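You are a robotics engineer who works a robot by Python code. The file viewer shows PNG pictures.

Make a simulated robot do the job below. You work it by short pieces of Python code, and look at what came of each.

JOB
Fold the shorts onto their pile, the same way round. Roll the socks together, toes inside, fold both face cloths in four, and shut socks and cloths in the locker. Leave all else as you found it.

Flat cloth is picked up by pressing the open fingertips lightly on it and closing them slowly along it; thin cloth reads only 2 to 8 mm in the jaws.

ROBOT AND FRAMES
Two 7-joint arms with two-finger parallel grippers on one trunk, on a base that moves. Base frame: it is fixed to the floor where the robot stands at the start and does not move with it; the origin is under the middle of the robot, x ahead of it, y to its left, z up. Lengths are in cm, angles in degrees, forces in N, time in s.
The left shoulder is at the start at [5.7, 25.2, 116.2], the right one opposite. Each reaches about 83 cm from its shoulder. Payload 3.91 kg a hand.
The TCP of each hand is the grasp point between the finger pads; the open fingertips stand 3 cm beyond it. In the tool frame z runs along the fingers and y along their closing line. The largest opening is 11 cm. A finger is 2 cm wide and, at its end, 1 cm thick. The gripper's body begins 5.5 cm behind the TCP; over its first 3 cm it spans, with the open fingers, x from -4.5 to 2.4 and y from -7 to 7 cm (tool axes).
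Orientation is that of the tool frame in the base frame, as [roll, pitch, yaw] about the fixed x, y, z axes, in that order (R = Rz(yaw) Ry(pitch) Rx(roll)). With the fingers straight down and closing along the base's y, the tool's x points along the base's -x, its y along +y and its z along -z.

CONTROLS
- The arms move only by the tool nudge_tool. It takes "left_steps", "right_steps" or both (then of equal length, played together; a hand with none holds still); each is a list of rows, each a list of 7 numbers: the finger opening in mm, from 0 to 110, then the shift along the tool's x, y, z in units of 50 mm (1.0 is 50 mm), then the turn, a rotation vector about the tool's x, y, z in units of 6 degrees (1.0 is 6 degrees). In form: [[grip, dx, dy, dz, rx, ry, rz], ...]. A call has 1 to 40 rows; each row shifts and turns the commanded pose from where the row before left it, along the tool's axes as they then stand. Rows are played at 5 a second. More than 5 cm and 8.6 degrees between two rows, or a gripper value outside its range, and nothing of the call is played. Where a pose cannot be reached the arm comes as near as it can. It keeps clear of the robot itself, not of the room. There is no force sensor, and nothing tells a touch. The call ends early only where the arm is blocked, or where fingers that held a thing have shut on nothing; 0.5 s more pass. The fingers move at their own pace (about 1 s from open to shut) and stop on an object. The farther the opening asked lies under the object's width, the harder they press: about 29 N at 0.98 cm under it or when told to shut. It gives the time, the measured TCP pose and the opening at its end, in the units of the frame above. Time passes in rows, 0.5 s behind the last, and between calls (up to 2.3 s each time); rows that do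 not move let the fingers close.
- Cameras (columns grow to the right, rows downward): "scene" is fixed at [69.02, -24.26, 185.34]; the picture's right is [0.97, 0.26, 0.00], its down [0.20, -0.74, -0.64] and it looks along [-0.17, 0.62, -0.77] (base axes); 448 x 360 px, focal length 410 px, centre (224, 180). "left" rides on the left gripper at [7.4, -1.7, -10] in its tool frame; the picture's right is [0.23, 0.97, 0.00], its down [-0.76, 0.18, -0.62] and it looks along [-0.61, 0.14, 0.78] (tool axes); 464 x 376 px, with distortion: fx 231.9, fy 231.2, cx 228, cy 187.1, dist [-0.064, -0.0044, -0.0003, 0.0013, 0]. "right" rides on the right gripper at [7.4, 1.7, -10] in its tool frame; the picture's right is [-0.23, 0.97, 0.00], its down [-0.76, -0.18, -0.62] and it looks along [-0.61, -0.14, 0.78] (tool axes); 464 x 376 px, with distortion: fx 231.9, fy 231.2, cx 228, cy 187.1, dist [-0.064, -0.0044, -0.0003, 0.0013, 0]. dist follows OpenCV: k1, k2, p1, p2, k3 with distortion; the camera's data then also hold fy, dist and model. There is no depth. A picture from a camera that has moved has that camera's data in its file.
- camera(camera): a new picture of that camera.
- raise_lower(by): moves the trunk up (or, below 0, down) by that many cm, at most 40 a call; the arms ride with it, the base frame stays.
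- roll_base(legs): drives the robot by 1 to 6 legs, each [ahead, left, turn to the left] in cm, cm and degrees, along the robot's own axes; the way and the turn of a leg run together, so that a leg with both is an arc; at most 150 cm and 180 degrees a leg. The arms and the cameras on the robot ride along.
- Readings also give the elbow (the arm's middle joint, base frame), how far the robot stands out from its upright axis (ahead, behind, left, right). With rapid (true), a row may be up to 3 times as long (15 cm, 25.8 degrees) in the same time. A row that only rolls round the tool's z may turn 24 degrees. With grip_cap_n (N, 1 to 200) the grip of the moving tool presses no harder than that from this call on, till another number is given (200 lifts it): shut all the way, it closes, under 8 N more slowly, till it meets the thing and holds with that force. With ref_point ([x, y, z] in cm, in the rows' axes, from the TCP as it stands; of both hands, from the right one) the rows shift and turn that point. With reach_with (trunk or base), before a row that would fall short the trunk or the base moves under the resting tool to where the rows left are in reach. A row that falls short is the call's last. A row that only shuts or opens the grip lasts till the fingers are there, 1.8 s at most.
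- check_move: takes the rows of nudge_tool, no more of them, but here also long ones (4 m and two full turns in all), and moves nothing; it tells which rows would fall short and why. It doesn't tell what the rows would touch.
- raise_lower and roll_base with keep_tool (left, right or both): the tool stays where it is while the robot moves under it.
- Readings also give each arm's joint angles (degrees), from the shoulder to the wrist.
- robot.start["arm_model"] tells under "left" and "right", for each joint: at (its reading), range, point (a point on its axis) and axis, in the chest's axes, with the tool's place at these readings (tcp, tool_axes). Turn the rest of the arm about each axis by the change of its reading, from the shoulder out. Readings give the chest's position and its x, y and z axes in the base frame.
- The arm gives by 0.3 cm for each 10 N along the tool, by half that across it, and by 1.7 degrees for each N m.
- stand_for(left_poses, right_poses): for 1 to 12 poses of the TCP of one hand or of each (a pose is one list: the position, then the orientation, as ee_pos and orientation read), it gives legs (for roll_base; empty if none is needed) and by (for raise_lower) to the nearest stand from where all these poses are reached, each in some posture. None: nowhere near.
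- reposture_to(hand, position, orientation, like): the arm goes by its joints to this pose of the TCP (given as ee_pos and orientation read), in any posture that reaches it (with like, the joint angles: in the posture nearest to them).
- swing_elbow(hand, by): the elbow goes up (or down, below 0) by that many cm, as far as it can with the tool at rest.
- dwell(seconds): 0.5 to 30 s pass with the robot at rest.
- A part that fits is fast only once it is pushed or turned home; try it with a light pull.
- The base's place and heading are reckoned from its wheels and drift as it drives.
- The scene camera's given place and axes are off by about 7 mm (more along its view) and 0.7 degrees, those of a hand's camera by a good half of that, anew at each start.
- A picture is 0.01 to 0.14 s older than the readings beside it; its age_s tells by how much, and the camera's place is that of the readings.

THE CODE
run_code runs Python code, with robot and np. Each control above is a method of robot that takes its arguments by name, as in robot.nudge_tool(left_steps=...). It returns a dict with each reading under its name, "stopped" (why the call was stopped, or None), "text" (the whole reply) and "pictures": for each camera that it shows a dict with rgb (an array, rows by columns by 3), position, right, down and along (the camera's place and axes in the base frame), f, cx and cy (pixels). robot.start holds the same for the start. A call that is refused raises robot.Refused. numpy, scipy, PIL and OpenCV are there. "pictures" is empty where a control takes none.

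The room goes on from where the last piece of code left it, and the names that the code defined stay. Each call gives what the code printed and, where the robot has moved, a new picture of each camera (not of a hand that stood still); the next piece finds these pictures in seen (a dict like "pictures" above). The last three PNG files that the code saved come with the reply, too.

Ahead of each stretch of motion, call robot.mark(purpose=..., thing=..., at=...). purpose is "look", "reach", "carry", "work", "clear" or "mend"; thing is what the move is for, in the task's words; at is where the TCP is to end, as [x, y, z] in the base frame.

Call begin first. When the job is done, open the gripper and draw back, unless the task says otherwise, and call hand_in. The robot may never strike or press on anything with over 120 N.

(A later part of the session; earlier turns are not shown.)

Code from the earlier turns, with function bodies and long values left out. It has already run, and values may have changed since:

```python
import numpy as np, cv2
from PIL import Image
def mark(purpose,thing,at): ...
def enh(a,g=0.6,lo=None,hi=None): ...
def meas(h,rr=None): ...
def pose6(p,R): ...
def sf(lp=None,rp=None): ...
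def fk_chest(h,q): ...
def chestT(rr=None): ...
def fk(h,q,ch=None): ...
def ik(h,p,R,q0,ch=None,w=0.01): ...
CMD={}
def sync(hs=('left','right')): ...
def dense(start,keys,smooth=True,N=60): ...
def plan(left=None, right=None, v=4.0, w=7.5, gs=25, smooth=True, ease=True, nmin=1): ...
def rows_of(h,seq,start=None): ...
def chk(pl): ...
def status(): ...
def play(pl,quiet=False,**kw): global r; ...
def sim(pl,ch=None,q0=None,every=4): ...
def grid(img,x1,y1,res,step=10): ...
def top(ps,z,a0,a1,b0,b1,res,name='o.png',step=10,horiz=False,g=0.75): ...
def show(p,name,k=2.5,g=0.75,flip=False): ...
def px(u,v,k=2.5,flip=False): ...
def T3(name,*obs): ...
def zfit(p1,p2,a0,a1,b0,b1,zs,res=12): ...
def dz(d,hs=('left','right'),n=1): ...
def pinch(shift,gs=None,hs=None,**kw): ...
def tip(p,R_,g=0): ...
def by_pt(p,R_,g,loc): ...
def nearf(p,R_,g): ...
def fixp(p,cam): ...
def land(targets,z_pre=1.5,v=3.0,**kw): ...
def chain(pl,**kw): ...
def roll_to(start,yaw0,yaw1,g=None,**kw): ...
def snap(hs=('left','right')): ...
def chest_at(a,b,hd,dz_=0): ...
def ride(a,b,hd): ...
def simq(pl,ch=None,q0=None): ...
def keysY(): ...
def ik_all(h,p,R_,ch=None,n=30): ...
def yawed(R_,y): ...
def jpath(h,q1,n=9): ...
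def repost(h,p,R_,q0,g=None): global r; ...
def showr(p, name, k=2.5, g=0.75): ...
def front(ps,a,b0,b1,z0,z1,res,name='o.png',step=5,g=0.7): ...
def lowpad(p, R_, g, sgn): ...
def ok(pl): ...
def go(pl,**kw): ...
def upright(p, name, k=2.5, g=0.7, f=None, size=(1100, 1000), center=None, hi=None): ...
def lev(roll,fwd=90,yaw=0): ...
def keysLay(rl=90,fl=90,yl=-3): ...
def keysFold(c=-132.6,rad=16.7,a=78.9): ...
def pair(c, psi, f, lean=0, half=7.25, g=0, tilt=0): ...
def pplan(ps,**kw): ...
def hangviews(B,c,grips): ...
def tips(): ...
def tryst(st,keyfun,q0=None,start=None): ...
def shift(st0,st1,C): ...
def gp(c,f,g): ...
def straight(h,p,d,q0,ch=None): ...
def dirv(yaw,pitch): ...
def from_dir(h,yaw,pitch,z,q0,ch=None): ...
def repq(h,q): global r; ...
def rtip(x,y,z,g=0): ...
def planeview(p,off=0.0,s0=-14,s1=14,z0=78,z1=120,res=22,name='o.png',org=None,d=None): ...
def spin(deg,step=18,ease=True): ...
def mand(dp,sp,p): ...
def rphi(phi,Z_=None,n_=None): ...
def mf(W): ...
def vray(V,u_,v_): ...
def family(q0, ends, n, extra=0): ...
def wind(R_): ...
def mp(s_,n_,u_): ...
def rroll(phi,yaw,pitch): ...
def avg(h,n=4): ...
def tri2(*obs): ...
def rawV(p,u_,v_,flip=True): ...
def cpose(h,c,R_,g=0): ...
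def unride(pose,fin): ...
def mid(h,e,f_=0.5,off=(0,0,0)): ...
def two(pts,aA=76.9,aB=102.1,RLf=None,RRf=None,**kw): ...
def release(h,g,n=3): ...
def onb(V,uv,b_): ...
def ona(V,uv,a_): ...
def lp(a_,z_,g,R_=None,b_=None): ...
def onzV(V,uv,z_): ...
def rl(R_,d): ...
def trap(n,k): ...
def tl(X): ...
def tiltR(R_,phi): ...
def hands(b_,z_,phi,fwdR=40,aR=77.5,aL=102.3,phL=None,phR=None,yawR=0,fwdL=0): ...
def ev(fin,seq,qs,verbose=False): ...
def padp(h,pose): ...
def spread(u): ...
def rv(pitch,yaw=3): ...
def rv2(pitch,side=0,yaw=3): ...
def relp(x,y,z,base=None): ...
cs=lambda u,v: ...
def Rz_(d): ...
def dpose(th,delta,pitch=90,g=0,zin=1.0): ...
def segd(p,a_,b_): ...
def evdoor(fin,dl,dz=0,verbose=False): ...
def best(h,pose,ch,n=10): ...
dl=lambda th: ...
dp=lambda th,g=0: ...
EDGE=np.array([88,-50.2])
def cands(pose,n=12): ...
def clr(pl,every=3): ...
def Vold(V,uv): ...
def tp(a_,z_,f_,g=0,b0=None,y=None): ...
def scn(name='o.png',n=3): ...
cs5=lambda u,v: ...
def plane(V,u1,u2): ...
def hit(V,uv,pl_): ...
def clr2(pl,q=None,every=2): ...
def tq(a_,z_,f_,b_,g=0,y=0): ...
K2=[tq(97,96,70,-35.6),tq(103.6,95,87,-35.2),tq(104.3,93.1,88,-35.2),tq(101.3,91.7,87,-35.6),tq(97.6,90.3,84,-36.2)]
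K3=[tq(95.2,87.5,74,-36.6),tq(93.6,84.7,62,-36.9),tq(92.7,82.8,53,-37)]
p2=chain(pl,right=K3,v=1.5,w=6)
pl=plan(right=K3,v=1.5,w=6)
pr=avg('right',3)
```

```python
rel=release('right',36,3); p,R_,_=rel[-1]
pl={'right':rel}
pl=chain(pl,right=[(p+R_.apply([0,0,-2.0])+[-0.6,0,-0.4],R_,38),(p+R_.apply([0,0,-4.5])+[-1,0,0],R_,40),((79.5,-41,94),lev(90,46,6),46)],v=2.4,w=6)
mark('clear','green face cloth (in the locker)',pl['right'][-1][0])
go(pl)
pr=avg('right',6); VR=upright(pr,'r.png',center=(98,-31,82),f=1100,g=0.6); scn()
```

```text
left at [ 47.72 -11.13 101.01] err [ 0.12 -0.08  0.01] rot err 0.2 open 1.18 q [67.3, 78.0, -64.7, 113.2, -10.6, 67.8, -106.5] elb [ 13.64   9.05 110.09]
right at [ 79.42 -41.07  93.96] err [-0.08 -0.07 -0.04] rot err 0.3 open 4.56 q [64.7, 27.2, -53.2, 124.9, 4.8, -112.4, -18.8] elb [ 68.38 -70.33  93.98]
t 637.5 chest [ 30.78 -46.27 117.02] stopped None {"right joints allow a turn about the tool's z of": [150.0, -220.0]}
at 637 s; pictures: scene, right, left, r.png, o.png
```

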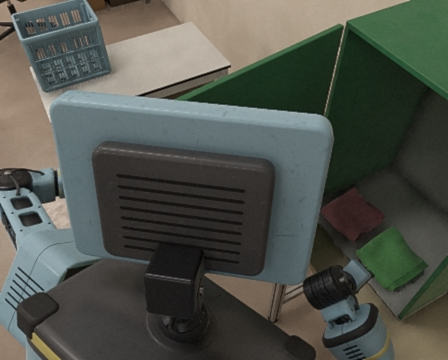

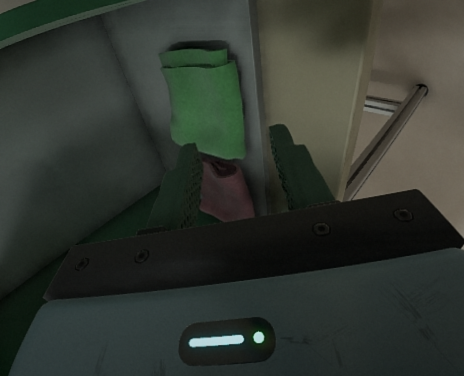

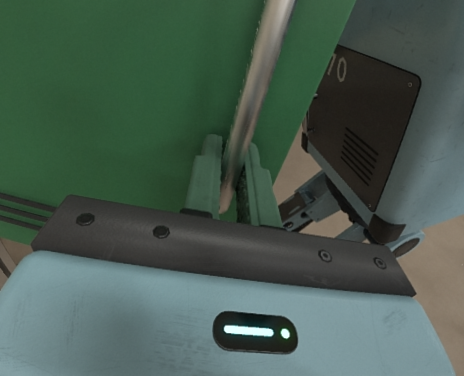

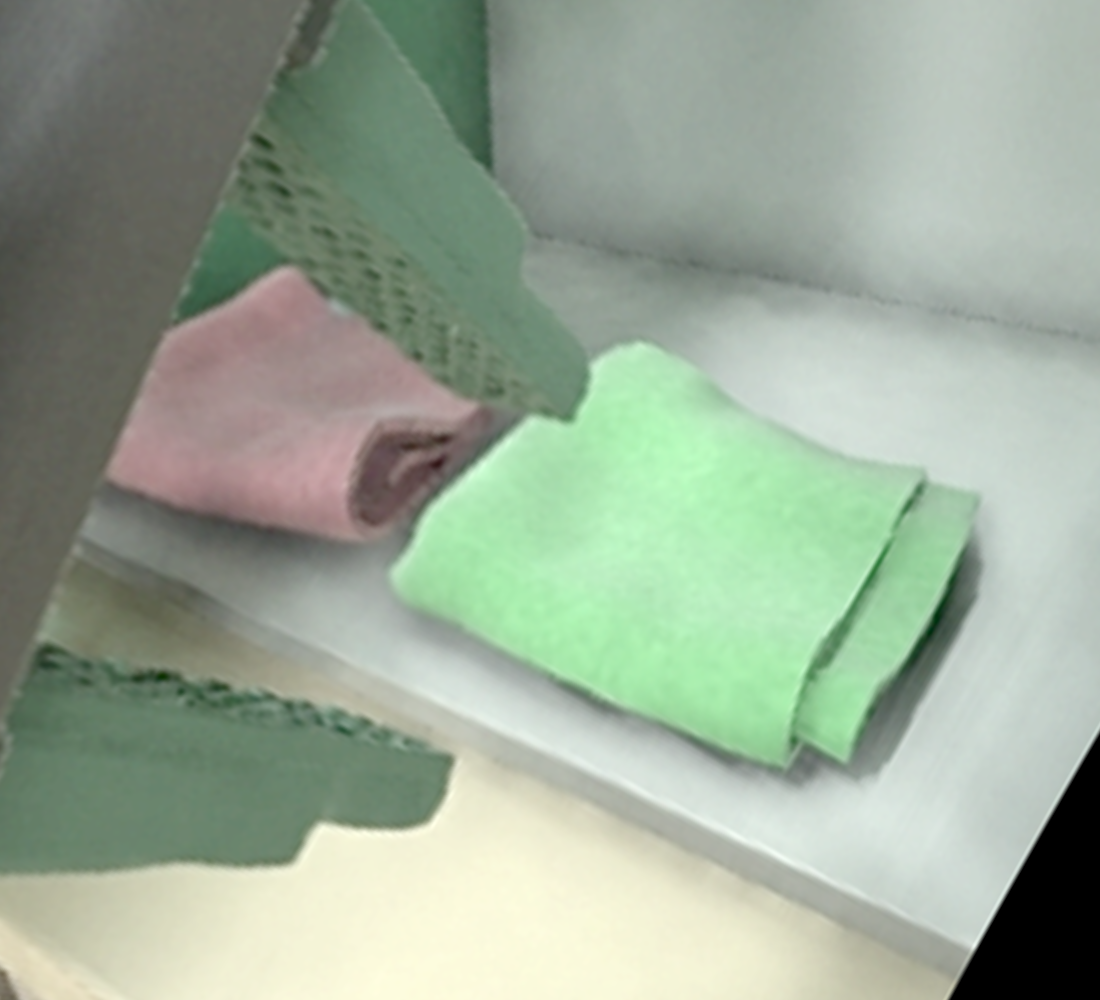

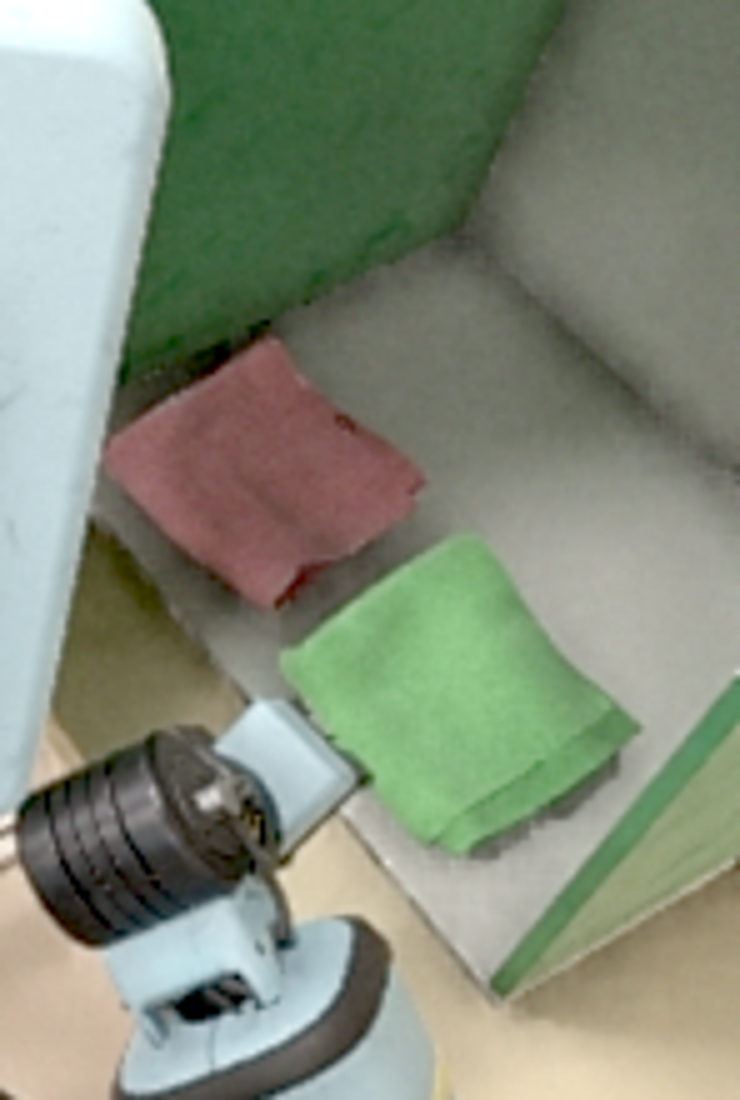

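```python
KS=[((77.5,-50,96.5),lev(100,36,8),60),((84,-68,97),lev(140,38,2),85),((93,-76.5,95),lev(180,42,-6),100)]
pl=plan(right=KS,v=3.4,w=8); chk(pl); clr2(pl,every=3)
```

```text
14 rows: every row is in reach
0 [ 78.9 -42.5  94.5] [  68.   32.  -56.  128.   12. -113.  -15.] e 0.0 elb [ 70. -72.  96.] fore 20.1 elbow 21.5 j7 19.6 cam b -53.4
3 [ 77.6 -52.1  96.6] [  71.   52.  -52.  140.   36. -109.  -22.] e 0.0 elb [ 70. -83. 102.] fore 21.7 elbow 28.2 j7 18.5 cam b -62.8
6 [ 80.6 -61.7  96.9] [ 67.  77. -49. 142.  43. -90. -43.] e 0.1 elb [ 65. -93. 110.] fore 22.3 elbow 38.4 j7 19.5 cam b -71.0
9 [ 85.3 -69.9  96.9] [ 64.  93. -51. 135.  46. -70. -69.] e 0.0 elb [ 60. -97. 117.] fore 24.5 elbow 44.7 j7 22.6 cam b -76.6
12 [ 91.8 -75.7  95.3] [ 62.  94. -52. 121.  44. -60. -99.] e 0.0 elb [ 60. -97. 117.] fore 25.8 elbow 45.7 j7 25.2 cam b -78.2
13 [ 93.  -76.5  95. ] [  61.   93.  -52.  118.   43.  -59. -104.] e 0.0 elb [ 60. -97. 117.] fore 26.1 elbow 45.7 j7 25.7 cam b -78.3
at 637 s; pictures: scene
```

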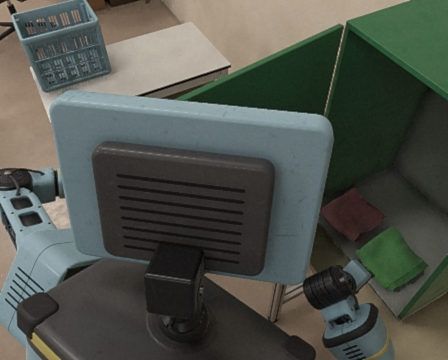

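```python
mark('reach','sock roll',(98,-77,84))
go(pl)
pr=avg('right',6); pr_S0=pr; VS0=upright(pr,'r.png',center=(100,-77,82),f=1500,g=0.6)
top([pr],83,86,116,-92,-62,30,step=2,g=0.6)
```

```text
left at [ 47.73 -11.12 101.01] err [ 0.13 -0.07  0.01] rot err 0.2 open 1.18 q [67.2, 77.9, -64.7, 113.1, -10.6, 67.8, -106.6] elb [ 13.64   9.05 110.09]
right at [ 93.06 -76.57  95.01] err [ 0.06 -0.07  0.01] rot err 0.4 open 9.86 q [54.9, 93.4, -45.6, 117.9, 43.8, -58.5, -104.3] elb [ 60.   -97.11 117.23]
t 640.6 chest [ 30.77 -46.29 117.09] stopped None {"right joints allow a turn about the tool's z of": [270.0, -70.0]}
at 641 s; pictures: scene, right, left, r.png, o.png
```

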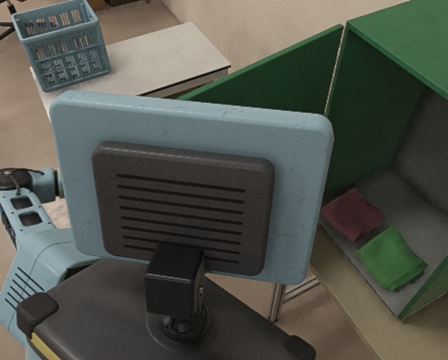

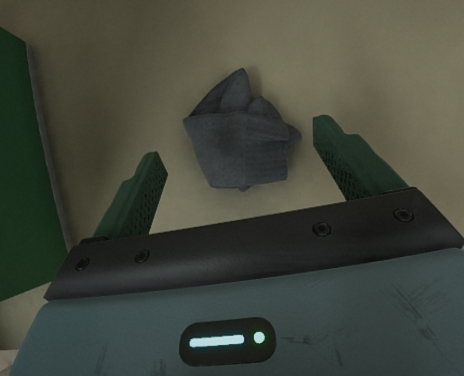

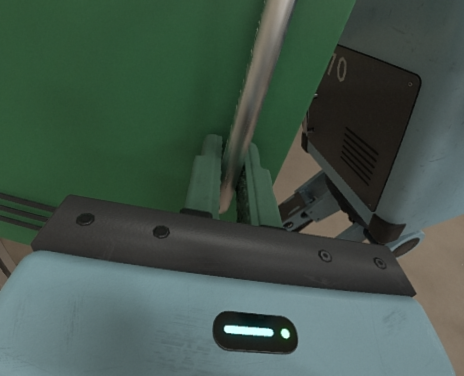

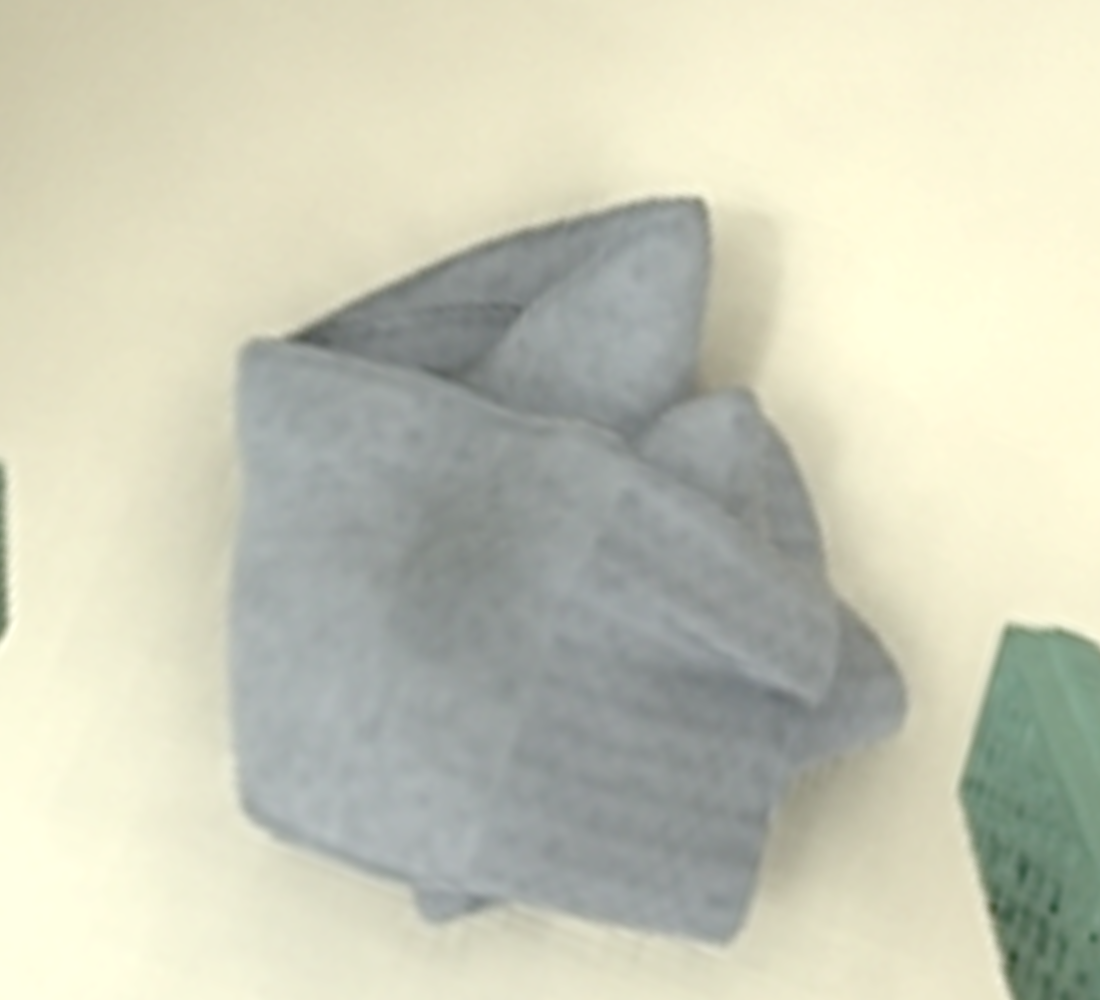

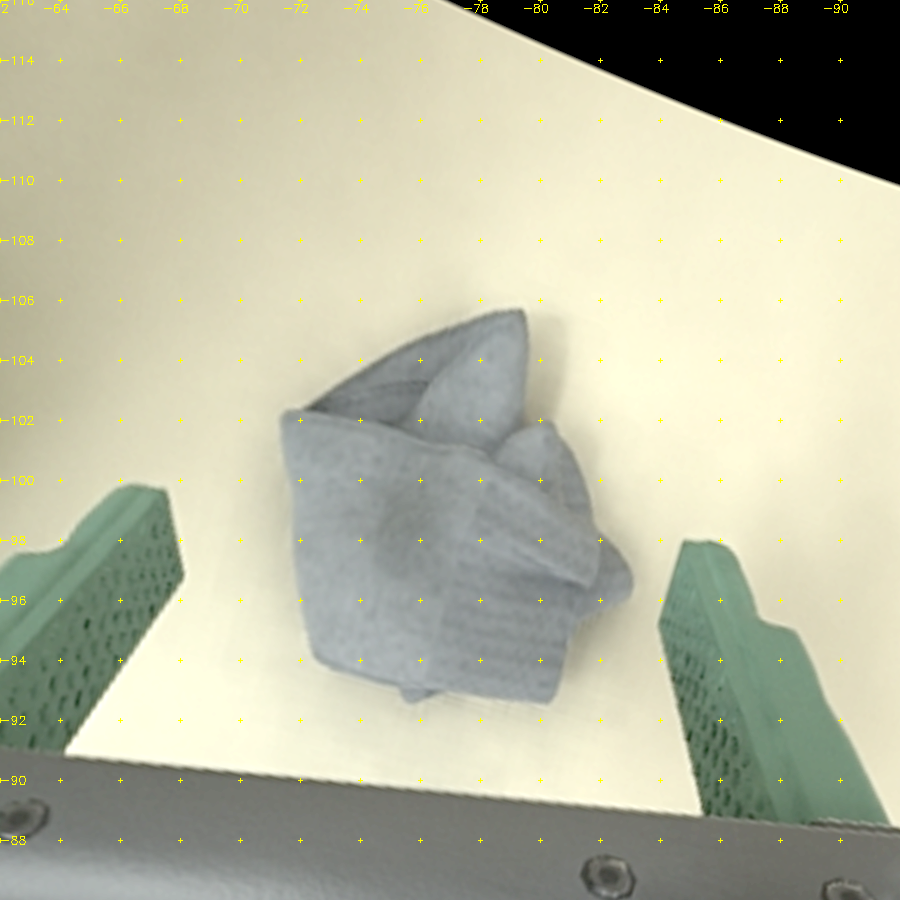

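```python
for nm,ps in [('110 -36',tip((110.5,-36,83.6),lev(180,55,-4))),('110 -34',tip((110.5,-34,83.6),lev(180,55,0))),('111 -38',tip((111,-38,83.6),lev(180,57,-12))),('hi',tip((109,-37,91),lev(180,57,-8)))]:
    S_=ik_all('right',ps[0],ps[1],None,n=16); o=[]
    for mg,q,el in S_:
        pts=fk('right',q)[2]
        if mg>5 and q[5]<0: o.append((round(segd(EDGE,pts[4],pts[5]),1),round(mg),np.round(q),el.round()))
    o.sort(key=lambda x:-x[0]); print(nm); [print('   ',x) for x in o[:1]+o[-1:]]
RS=lev(180,55,-4); tS=np.array([99.5,-76.8,81.25])
e=tip(tS+[-2.5,0.1,5.5],RS,110)
mark('reach','sock roll',tip(tS,RS)[0])
go(plan(right=[e],v=2.2,w=6))
pr=avg('right',6); VS1=upright(pr,'r.png',center=(100,-77,82),f=1000,g=0.6)
```

```text
110 -36
    (np.float64(11.5), 11, array([  77.,  -12.,   12.,   38.,  -54.,  -46., -132.]), array([ 66., -50.,  99.]))
    (np.float64(5.1), 33, array([ 100.,   10., -106.,   38.,   34.,  -53.,  -88.]), array([ 74., -56., 107.]))
110 -34
    (np.float64(12.3), 9, array([  79.,  -14.,   18.,   35.,  -57.,  -42., -136.]), array([ 66., -49., 100.]))
    (np.float64(5.9), 31, array([  99.,    8., -103.,   35.,   33.,  -49.,  -92.]), array([ 73., -56., 107.]))
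111 -38
    (np.float64(6.2), 29, array([ 94.,   7., -86.,  31.,  18., -59., -90.]), array([ 72., -55., 105.]))
    (np.float64(6.1), 29, array([  98.,    7., -100.,   31.,   29.,  -57.,  -86.]), array([ 73., -55., 106.]))
hi
    (np.float64(11.5), 15, array([  74.,   -8.,   -4.,   56.,  -41.,  -64., -134.]), array([ 66., -52.,  97.]))
    (np.float64(4.7), 24, array([ 115.,   14., -123.,   56.,   46.,  -61.,  -76.]), array([ 76., -58., 115.]))
left at [ 47.73 -11.12 101.01] err [ 0.13 -0.07  0.01] rot err 0.2 open 1.18 q [67.2, 77.9, -64.7, 113.1, -10.6, 67.8, -106.6] elb [ 13.64   9.05 110.09]
right at [ 94.51 -76.52  88.44] err [-0.04  0.   -0.03] rot err 0.4 open 10.95 q [47.4, 87.6, -52.8, 114.0, 10.5, -51.2, -83.3] elb [ 61.11 -96.35 113.51]
t 642.0 chest [ 30.76 -46.3  117.09] stopped None {"right joints allow a turn about the tool's z of": [250.0, -90.0]}
at 642 s; pictures: scene, right, left, r.png
```

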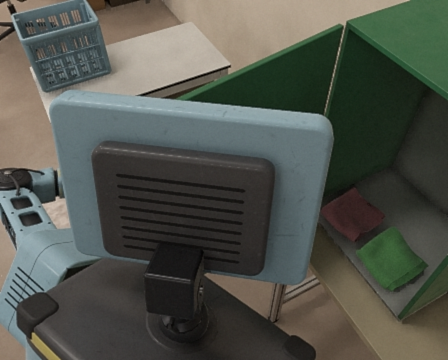

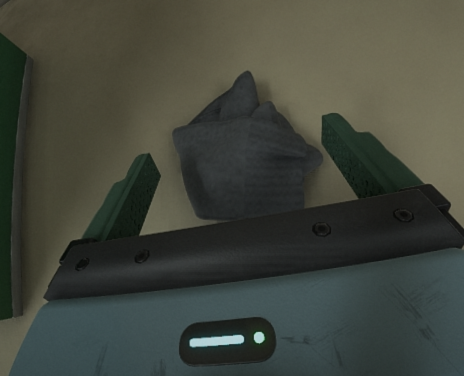

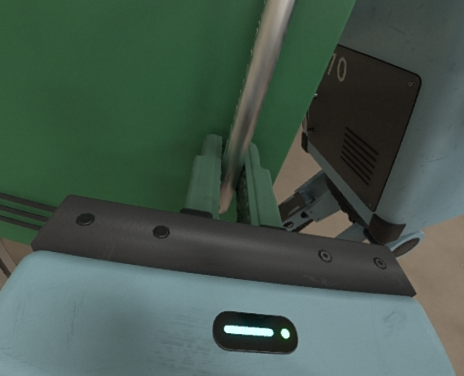

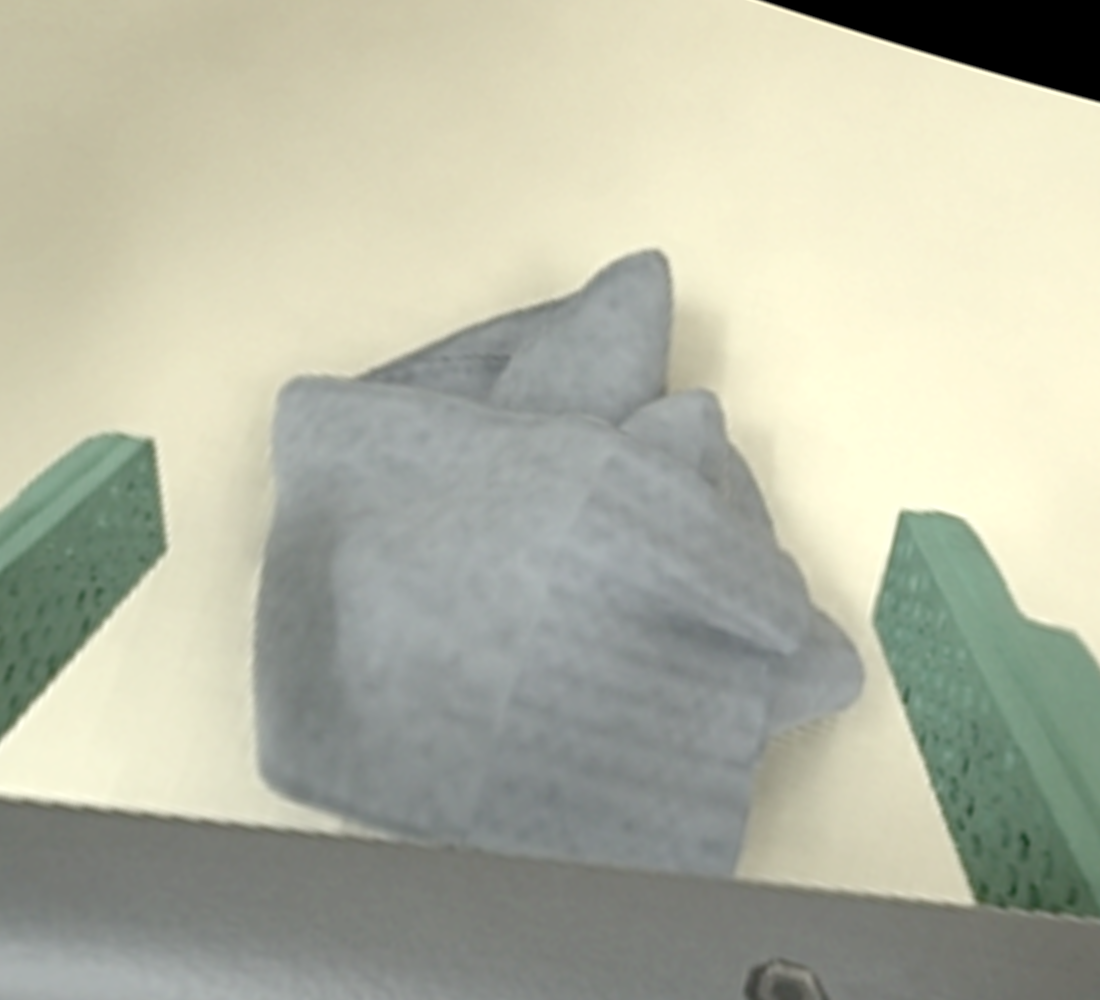

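```python
for nm,a_,b_ in [('heel tip',(700,200),(657,250)),('heel2',(745,390),(710,392)),('bit',(905,700),(863,680)),('cuff corner far',(818,703),(793,652)),('left far',(245,343),(285,382)),('left near',(245,805),(262,775)),('rib start far',(622,478),(612,457)),('cuff edge',(785,775),(765,740))]:
    print(nm,tri2((VS0,a_),(VS1,b_)))
```

```text
heel tip (array([105.17, -79.18,  83.86]), [0.13, 0.13])
heel2 (array([101.63, -80.16,  83.73]), [0.06, 0.06])
bit (array([ 97.43, -83.96,  79.08]), [0.0, 0.0])
cuff corner far (array([ 96.43, -81.54,  83.27]), [0.07, 0.07])
left far (array([102.57, -71.15,  82.18]), [0.06, 0.06])
left near (array([ 94.21, -72.21,  82.09]), [0.11, 0.11])
rib start far (array([ 99.65, -78.18,  84.4 ]), [0.02, 0.02])
cuff edge (array([ 95.67, -81.51,  80.29]), [0.01, 0.01])
at 642 s; pictures: none, as the robot has not moved
```

```python
tS=np.array([99.6,-76.9,81.2]); e=tip(tS,RS,110)
go(plan(right=[tip(tS+[-0.7,0,2],RS,110),e],v=1.5),quiet=True)
pl={'right':[(e[0]+[0,0.03*i,0],RS,g) for i,g in enumerate((103,96,89,82,75,68,61,55,52),1)]}
play(pl)
pr=avg('right',6); VS2=upright(pr,'r.png',center=(99,-77,83),f=900,g=0.6)
```

```text
left at [ 47.73 -11.12 101.01] err [ 0.13 -0.07  0.01] rot err 0.2 open 1.18 q [67.2, 77.9, -64.7, 113.1, -10.6, 67.9, -106.5] elb [ 13.64   9.05 110.09]
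right at [ 97.09 -76.48  82.87] err [-0.06 -0.02 -0.05] rot err 0.4 open 5.21 q [50.1, 79.0, -57.8, 102.6, 5.2, -46.8, -82.8] elb [ 62.54 -94.55 109.  ]
t 647.6 chest [ 30.75 -46.29 117.09] stopped None {"right joints allow a turn about the tool's z of": [360.0, -90.0]}
at 648 s; pictures: scene, right, left, r.png
```

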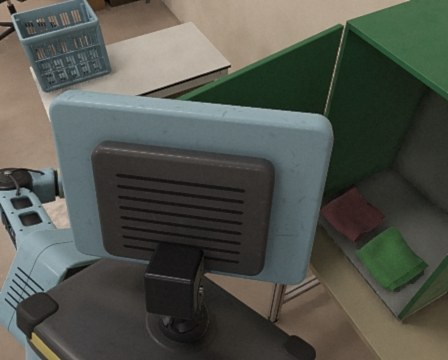

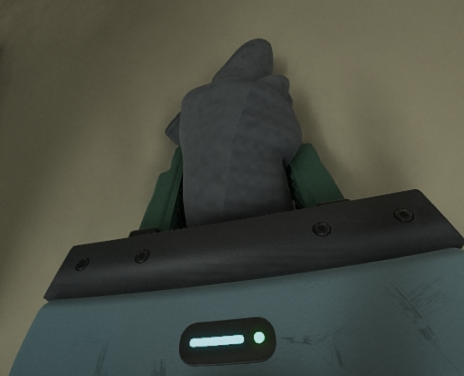

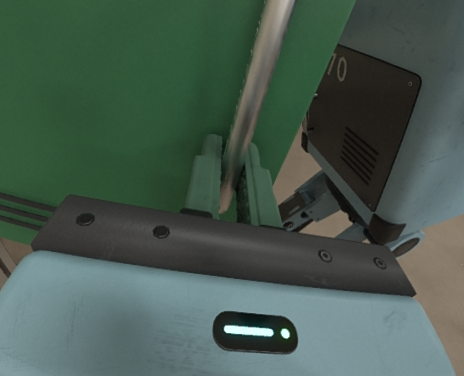

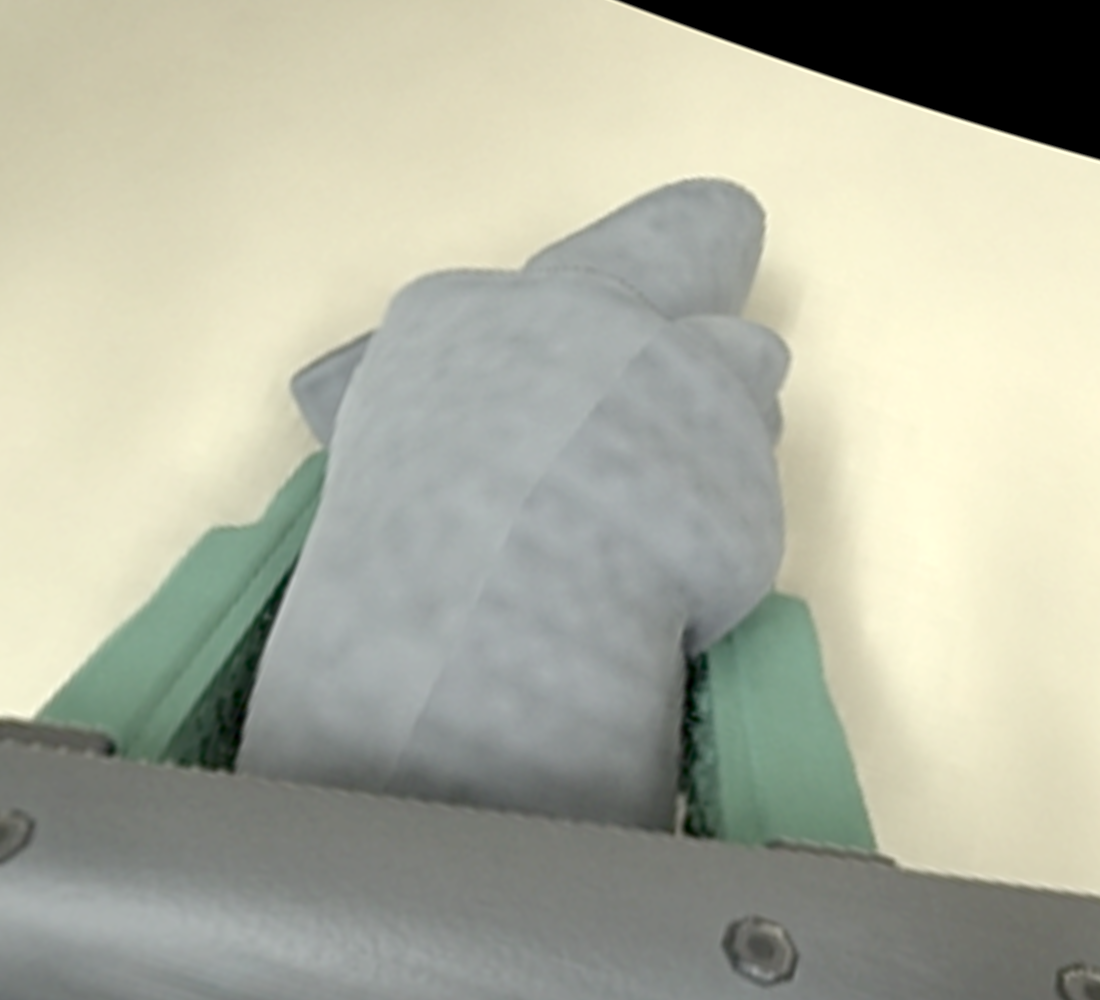

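```python
p,R_,_=CMD['right']
mark('carry','sock roll',tip((110.5,-36,83.6),RS)[0])
pl={'right':[(p+[0,0,dz],R_,g) for dz,g in [(0.02,47),(0.05,42),(0.3,42),(1.2,42),(2.6,42),(4,42)]]}
play(pl)
pr=avg('right',6); VS3=upright(pr,'r.png',center=(99,-77,87),f=900,g=0.6)
```

```text
left at [ 47.73 -11.12 101.01] err [ 0.13 -0.07  0.01] rot err 0.2 open 1.18 q [67.2, 77.9, -64.7, 113.1, -10.6, 67.9, -106.5] elb [ 13.64   9.05 110.09]
right at [ 97.1  -76.48  86.88] err [-0.05 -0.02 -0.04] rot err 0.2 open 4.06 q [52.3, 83.0, -56.1, 107.2, 11.1, -48.9, -86.7] elb [ 62.13 -95.4  111.29]
t 649.9 chest [ 30.75 -46.29 117.09] stopped None {"right joints allow a turn about the tool's z of": [360.0, -90.0]}
at 654 s; pictures: scene, right, r.png
```

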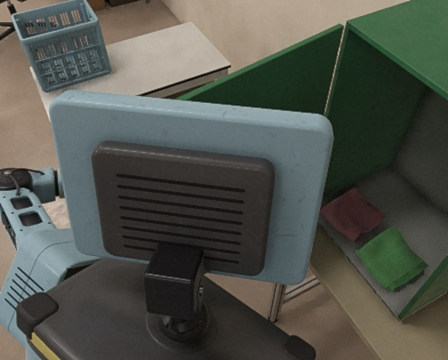

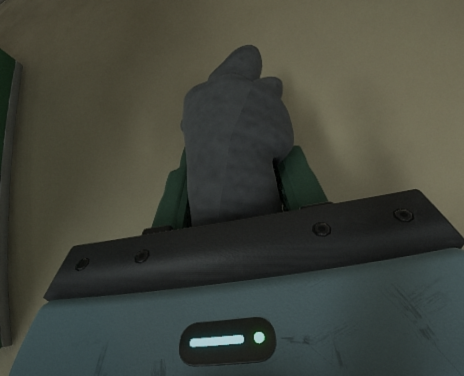

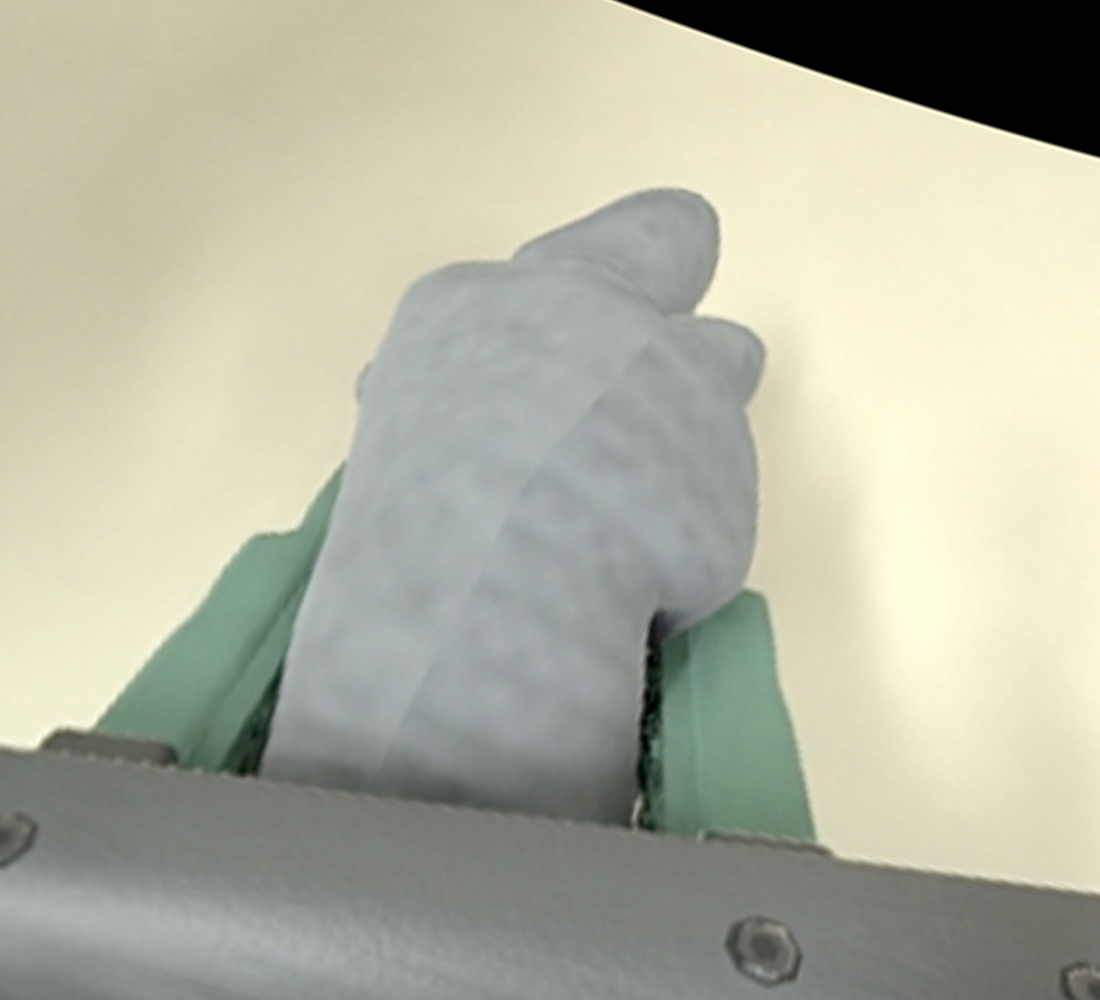

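```python
G=42
KS=[((92,-74,91),lev(180,50,-5),G),((82,-64,92),lev(180,42,-10),G),((77,-52,92.5),lev(180,38,-10),G),((78,-40,93.5),lev(180,42,-6),G),((86,-35.5,94),lev(180,53,-4),G)]
pl=plan(right=KS,v=2.8,w=6); chk(pl); clr2(pl,every=2)
for p,R_,g in pl['right'][::2]:
    far=p+R_.apply(RS.inv().apply([6.3,-0.5,3])+[0,0,3]); print(far.round(1),round(float(np.linalg.norm(far[:2]-EDGE)),1),end=' | ')
```

```text
22 rows: every row is in reach
0 [ 96.2 -76.1  87.9] [ 53.  84. -56. 110.  13. -51. -87.] e 0.0 elb [ 62. -96. 112.] fore 25.8 elbow 44.3 j7 25.3 cam b -77.7
2 [ 92.4 -74.2  90.9] [ 54.  89. -54. 121.  21. -59. -89.] e 0.0 elb [ 61. -96. 114.] fore 25.0 elbow 44.5 j7 23.9 cam b -75.8
4 [ 88.1 -71.   91.5] [ 55.  87. -54. 129.  24. -70. -87.] e 0.0 elb [ 62. -96. 114.] fore 23.6 elbow 43.3 j7 22.0 cam b -72.7
6 [ 84.4 -67.2  91.8] [ 57.  81. -53. 136.  26. -83. -85.] e 0.0 elb [ 63. -95. 111.] fore 22.5 elbow 40.9 j7 20.3 cam b -69.0
8 [ 81.3 -62.9  92.1] [ 60.  71. -54. 139.  27. -97. -84.] e 0.0 elb [ 65. -91. 107.] fore 21.8 elbow 37.0 j7 19.1 cam b -64.7
10 [ 78.7 -58.2  92.2] [  64.   60.  -56.  140.   26. -109.  -83.] e 0.0 elb [ 68. -87. 103.] fore 22.2 elbow 32.3 j7 19.0 cam b -60.1
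12 [ 77.1 -53.1  92.4] [  80.   52.  -72.  137.   32. -113.  -73.] e 0.0 elb [ 72. -81. 104.] fore 21.8 elbow 26.4 j7 19.2 cam b -55.1
14 [ 77.1 -47.8  92.8] [  91.   43.  -83.  131.   35. -113.  -67.] e 0.0 elb [ 75. -75. 106.] fore 19.3 elbow 21.0 j7 19.7 cam b -49.7
16 [ 77.6 -42.5  93.3] [  95.   34.  -86.  123.   36. -113.  -67.] e 0.0 elb [ 76. -70. 107.] fore 16.8 elbow 17.0 j7 21.1 cam b -44.3
18 [ 79.8 -37.9  93.7] [  97.   27.  -88.  114.   31. -111.  -70.] e 0.0 elb [ 76. -66. 107.] fore 14.7 elbow 14.7 j7 22.2 cam b -39.6
20 [ 84.7 -35.8  94. ] [ 100.   25.  -91.  105.   26. -104.  -74.] e 0.0 elb [ 76. -65. 108.] fore 12.9 elbow 13.0 j7 20.5 cam b -37.4
21 [ 86.  -35.5  94. ] [ 100.   25.  -91.  103.   25. -102.  -75.] e 0.0 elb [ 76. -65. 108.] fore 12.5 elbow 12.6 j7 20.0 cam b -37.1
[105.  -76.8  89. ] 31.6 | [101.2 -75.   91.5] 28.1 | [ 96.9 -72.1  91.6] 23.7 | [ 93.1 -68.6  91.4] 19.1 | [ 90.  -64.5  91.3] 14.4 | [ 87.3 -59.8  91.2] 9.6 | [ 85.7 -54.7  91.2] 5.1 | [ 85.8 -49.2  91.7] 2.4 | [ 86.3 -43.6  92.4] 6.8 | [ 88.6 -38.8  93.6] 11.4 | [ 93.5 -36.5  94.7] 14.7 |
at 655 s; pictures: scene
```

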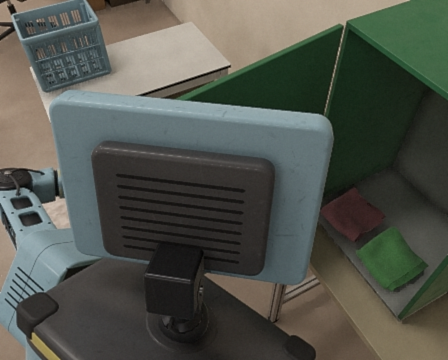

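```python
KS=[((92,-74,91),lev(180,50,-5),G),((82,-64,92),lev(180,42,-10),G),((75.8,-52,92.5),lev(180,37,-10),G),((76.5,-41,93.5),lev(180,41,-6),G),((86,-35.5,94),lev(180,54,-4),G)]
pl=plan(right=KS,v=2.7,w=6)
go(pl)
pr=avg('right',5); VS4=upright(pr,'r.png',center=(100,-35,88),f=700,g=0.6); scn()
```

```text
left at [ 47.73 -11.13 101.01] err [ 0.13 -0.09  0.01] rot err 0.3 open 1.18 q [67.4, 78.0, -64.7, 113.2, -10.6, 67.8, -106.4] elb [ 13.55   9.11 110.11]
right at [ 86.04 -35.52  94.03] err [ 0.04 -0.02  0.03] rot err 0.1 open 4.06 q [108.4, 24.2, -101.7, 103.1, 31.5, -98.9, -67.5] elb [ 76.43 -63.9  112.29]
t 659.8 chest [ 30.8  -46.3  117.01] stopped None {"right joints allow a turn about the tool's z of": [310.0, -130.0]}
at 663 s; pictures: scene, right, left, r.png, o.png
```

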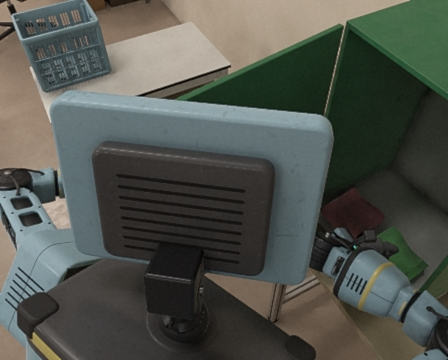

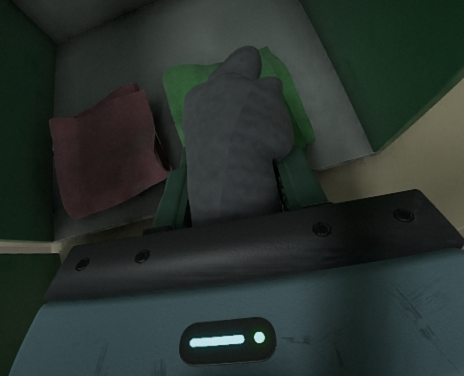

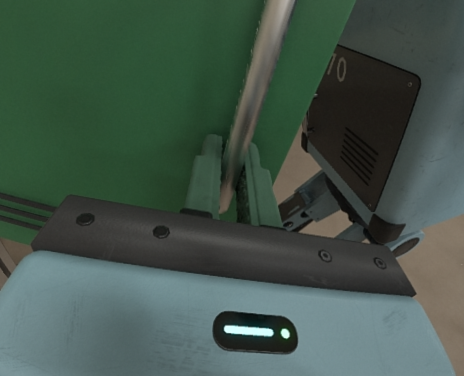

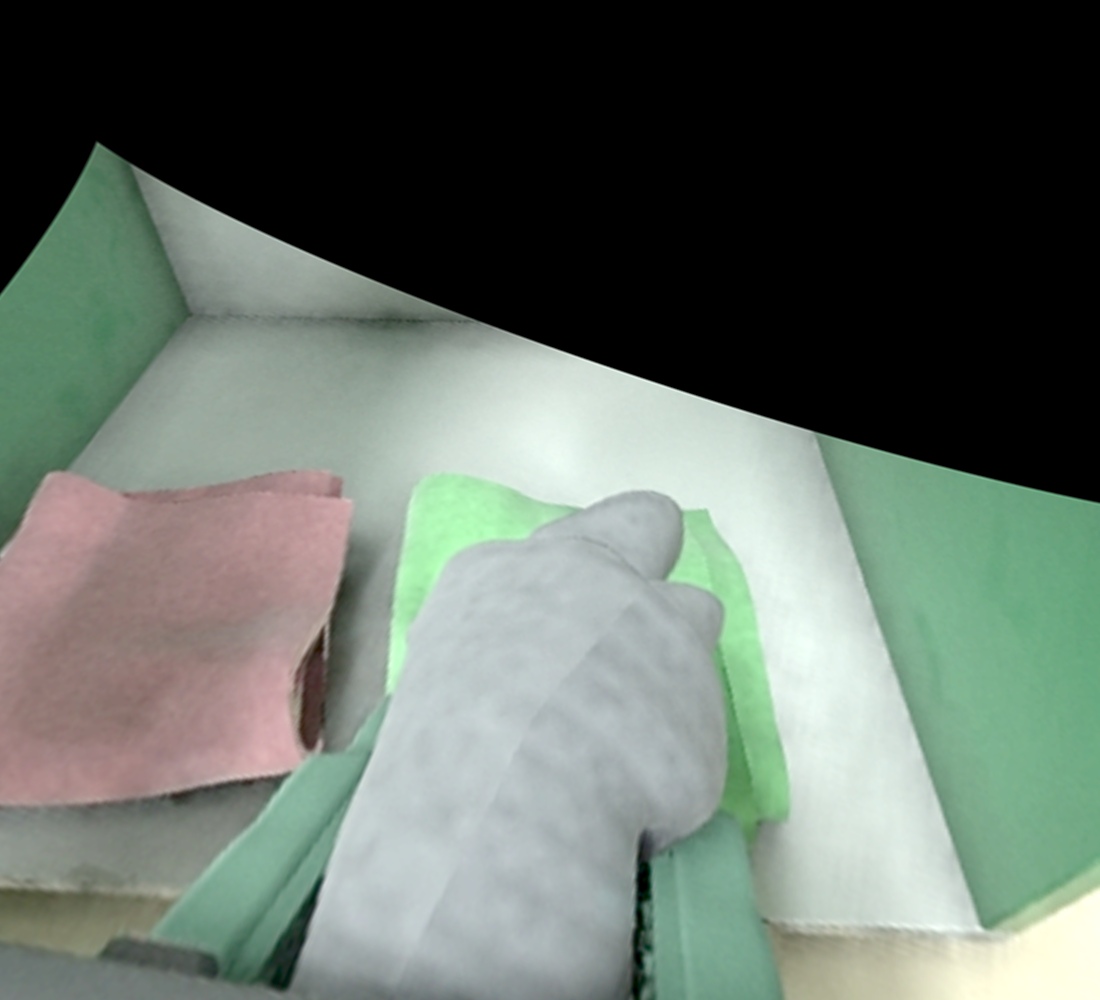

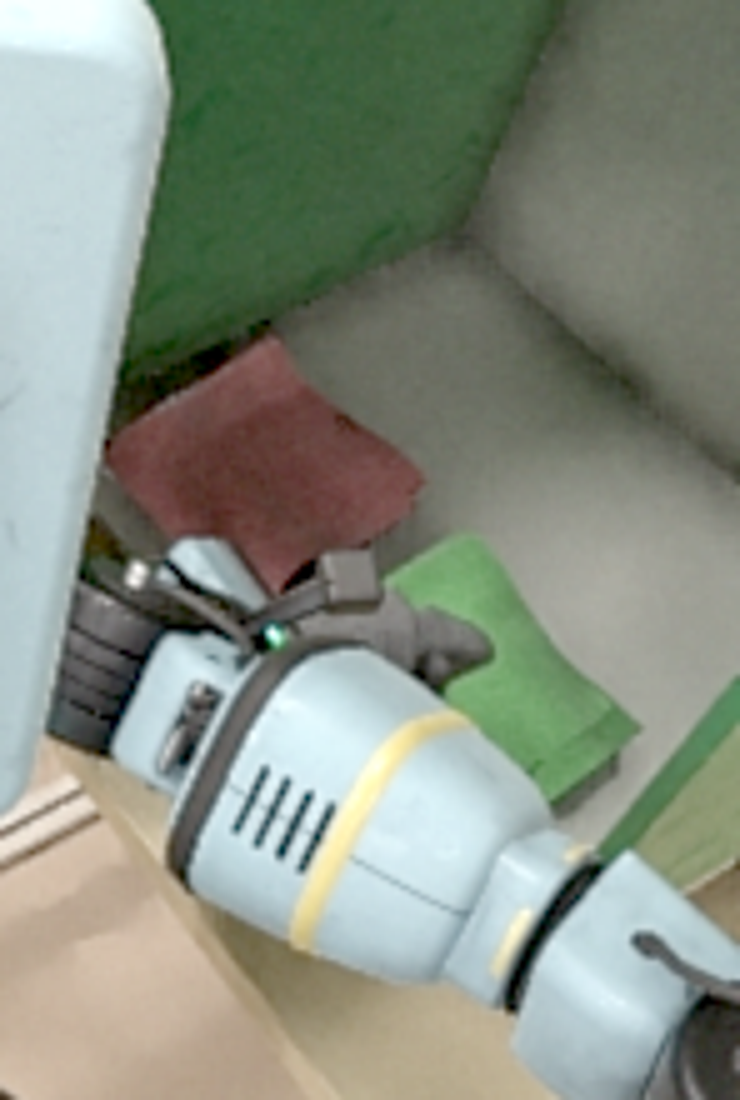

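```python
import inspect
status()
scn('o.png')
pp_=snap(('right',))['right']
Image.fromarray(enh(pp_['rgb'],g=0.7,lo=0,hi=np.percentile(pp_['rgb'],98))).resize((928,752),Image.BICUBIC).save('r.png')
print(CMD['right'][0],CMD['right'][2], RS.as_rotvec())
```

```text
left at [ 47.73 -11.13 101.01] err [ 0.13 -0.09  0.01] rot err 0.3 open 1.18 q [67.4, 78.0, -64.7, 113.2, -10.6, 67.8, -106.4] elb [ 13.55   9.11 110.11]
right at [ 86.04 -35.52  94.03] err [ 0.04 -0.02  0.03] rot err 0.1 open 4.06 q [108.4, 24.2, -101.7, 103.1, 31.5, -98.9, -67.5] elb [ 76.43 -63.9  112.29]
t 659.8 chest [ 30.8  -46.3  117.01] stopped None {"right joints allow a turn about the tool's z of": [310.0, -130.0]}
[ 86.  -35.5  94. ] 42.0 [ 2.76 -0.1   1.44]
at 663 s; pictures: o.png, r.png
```

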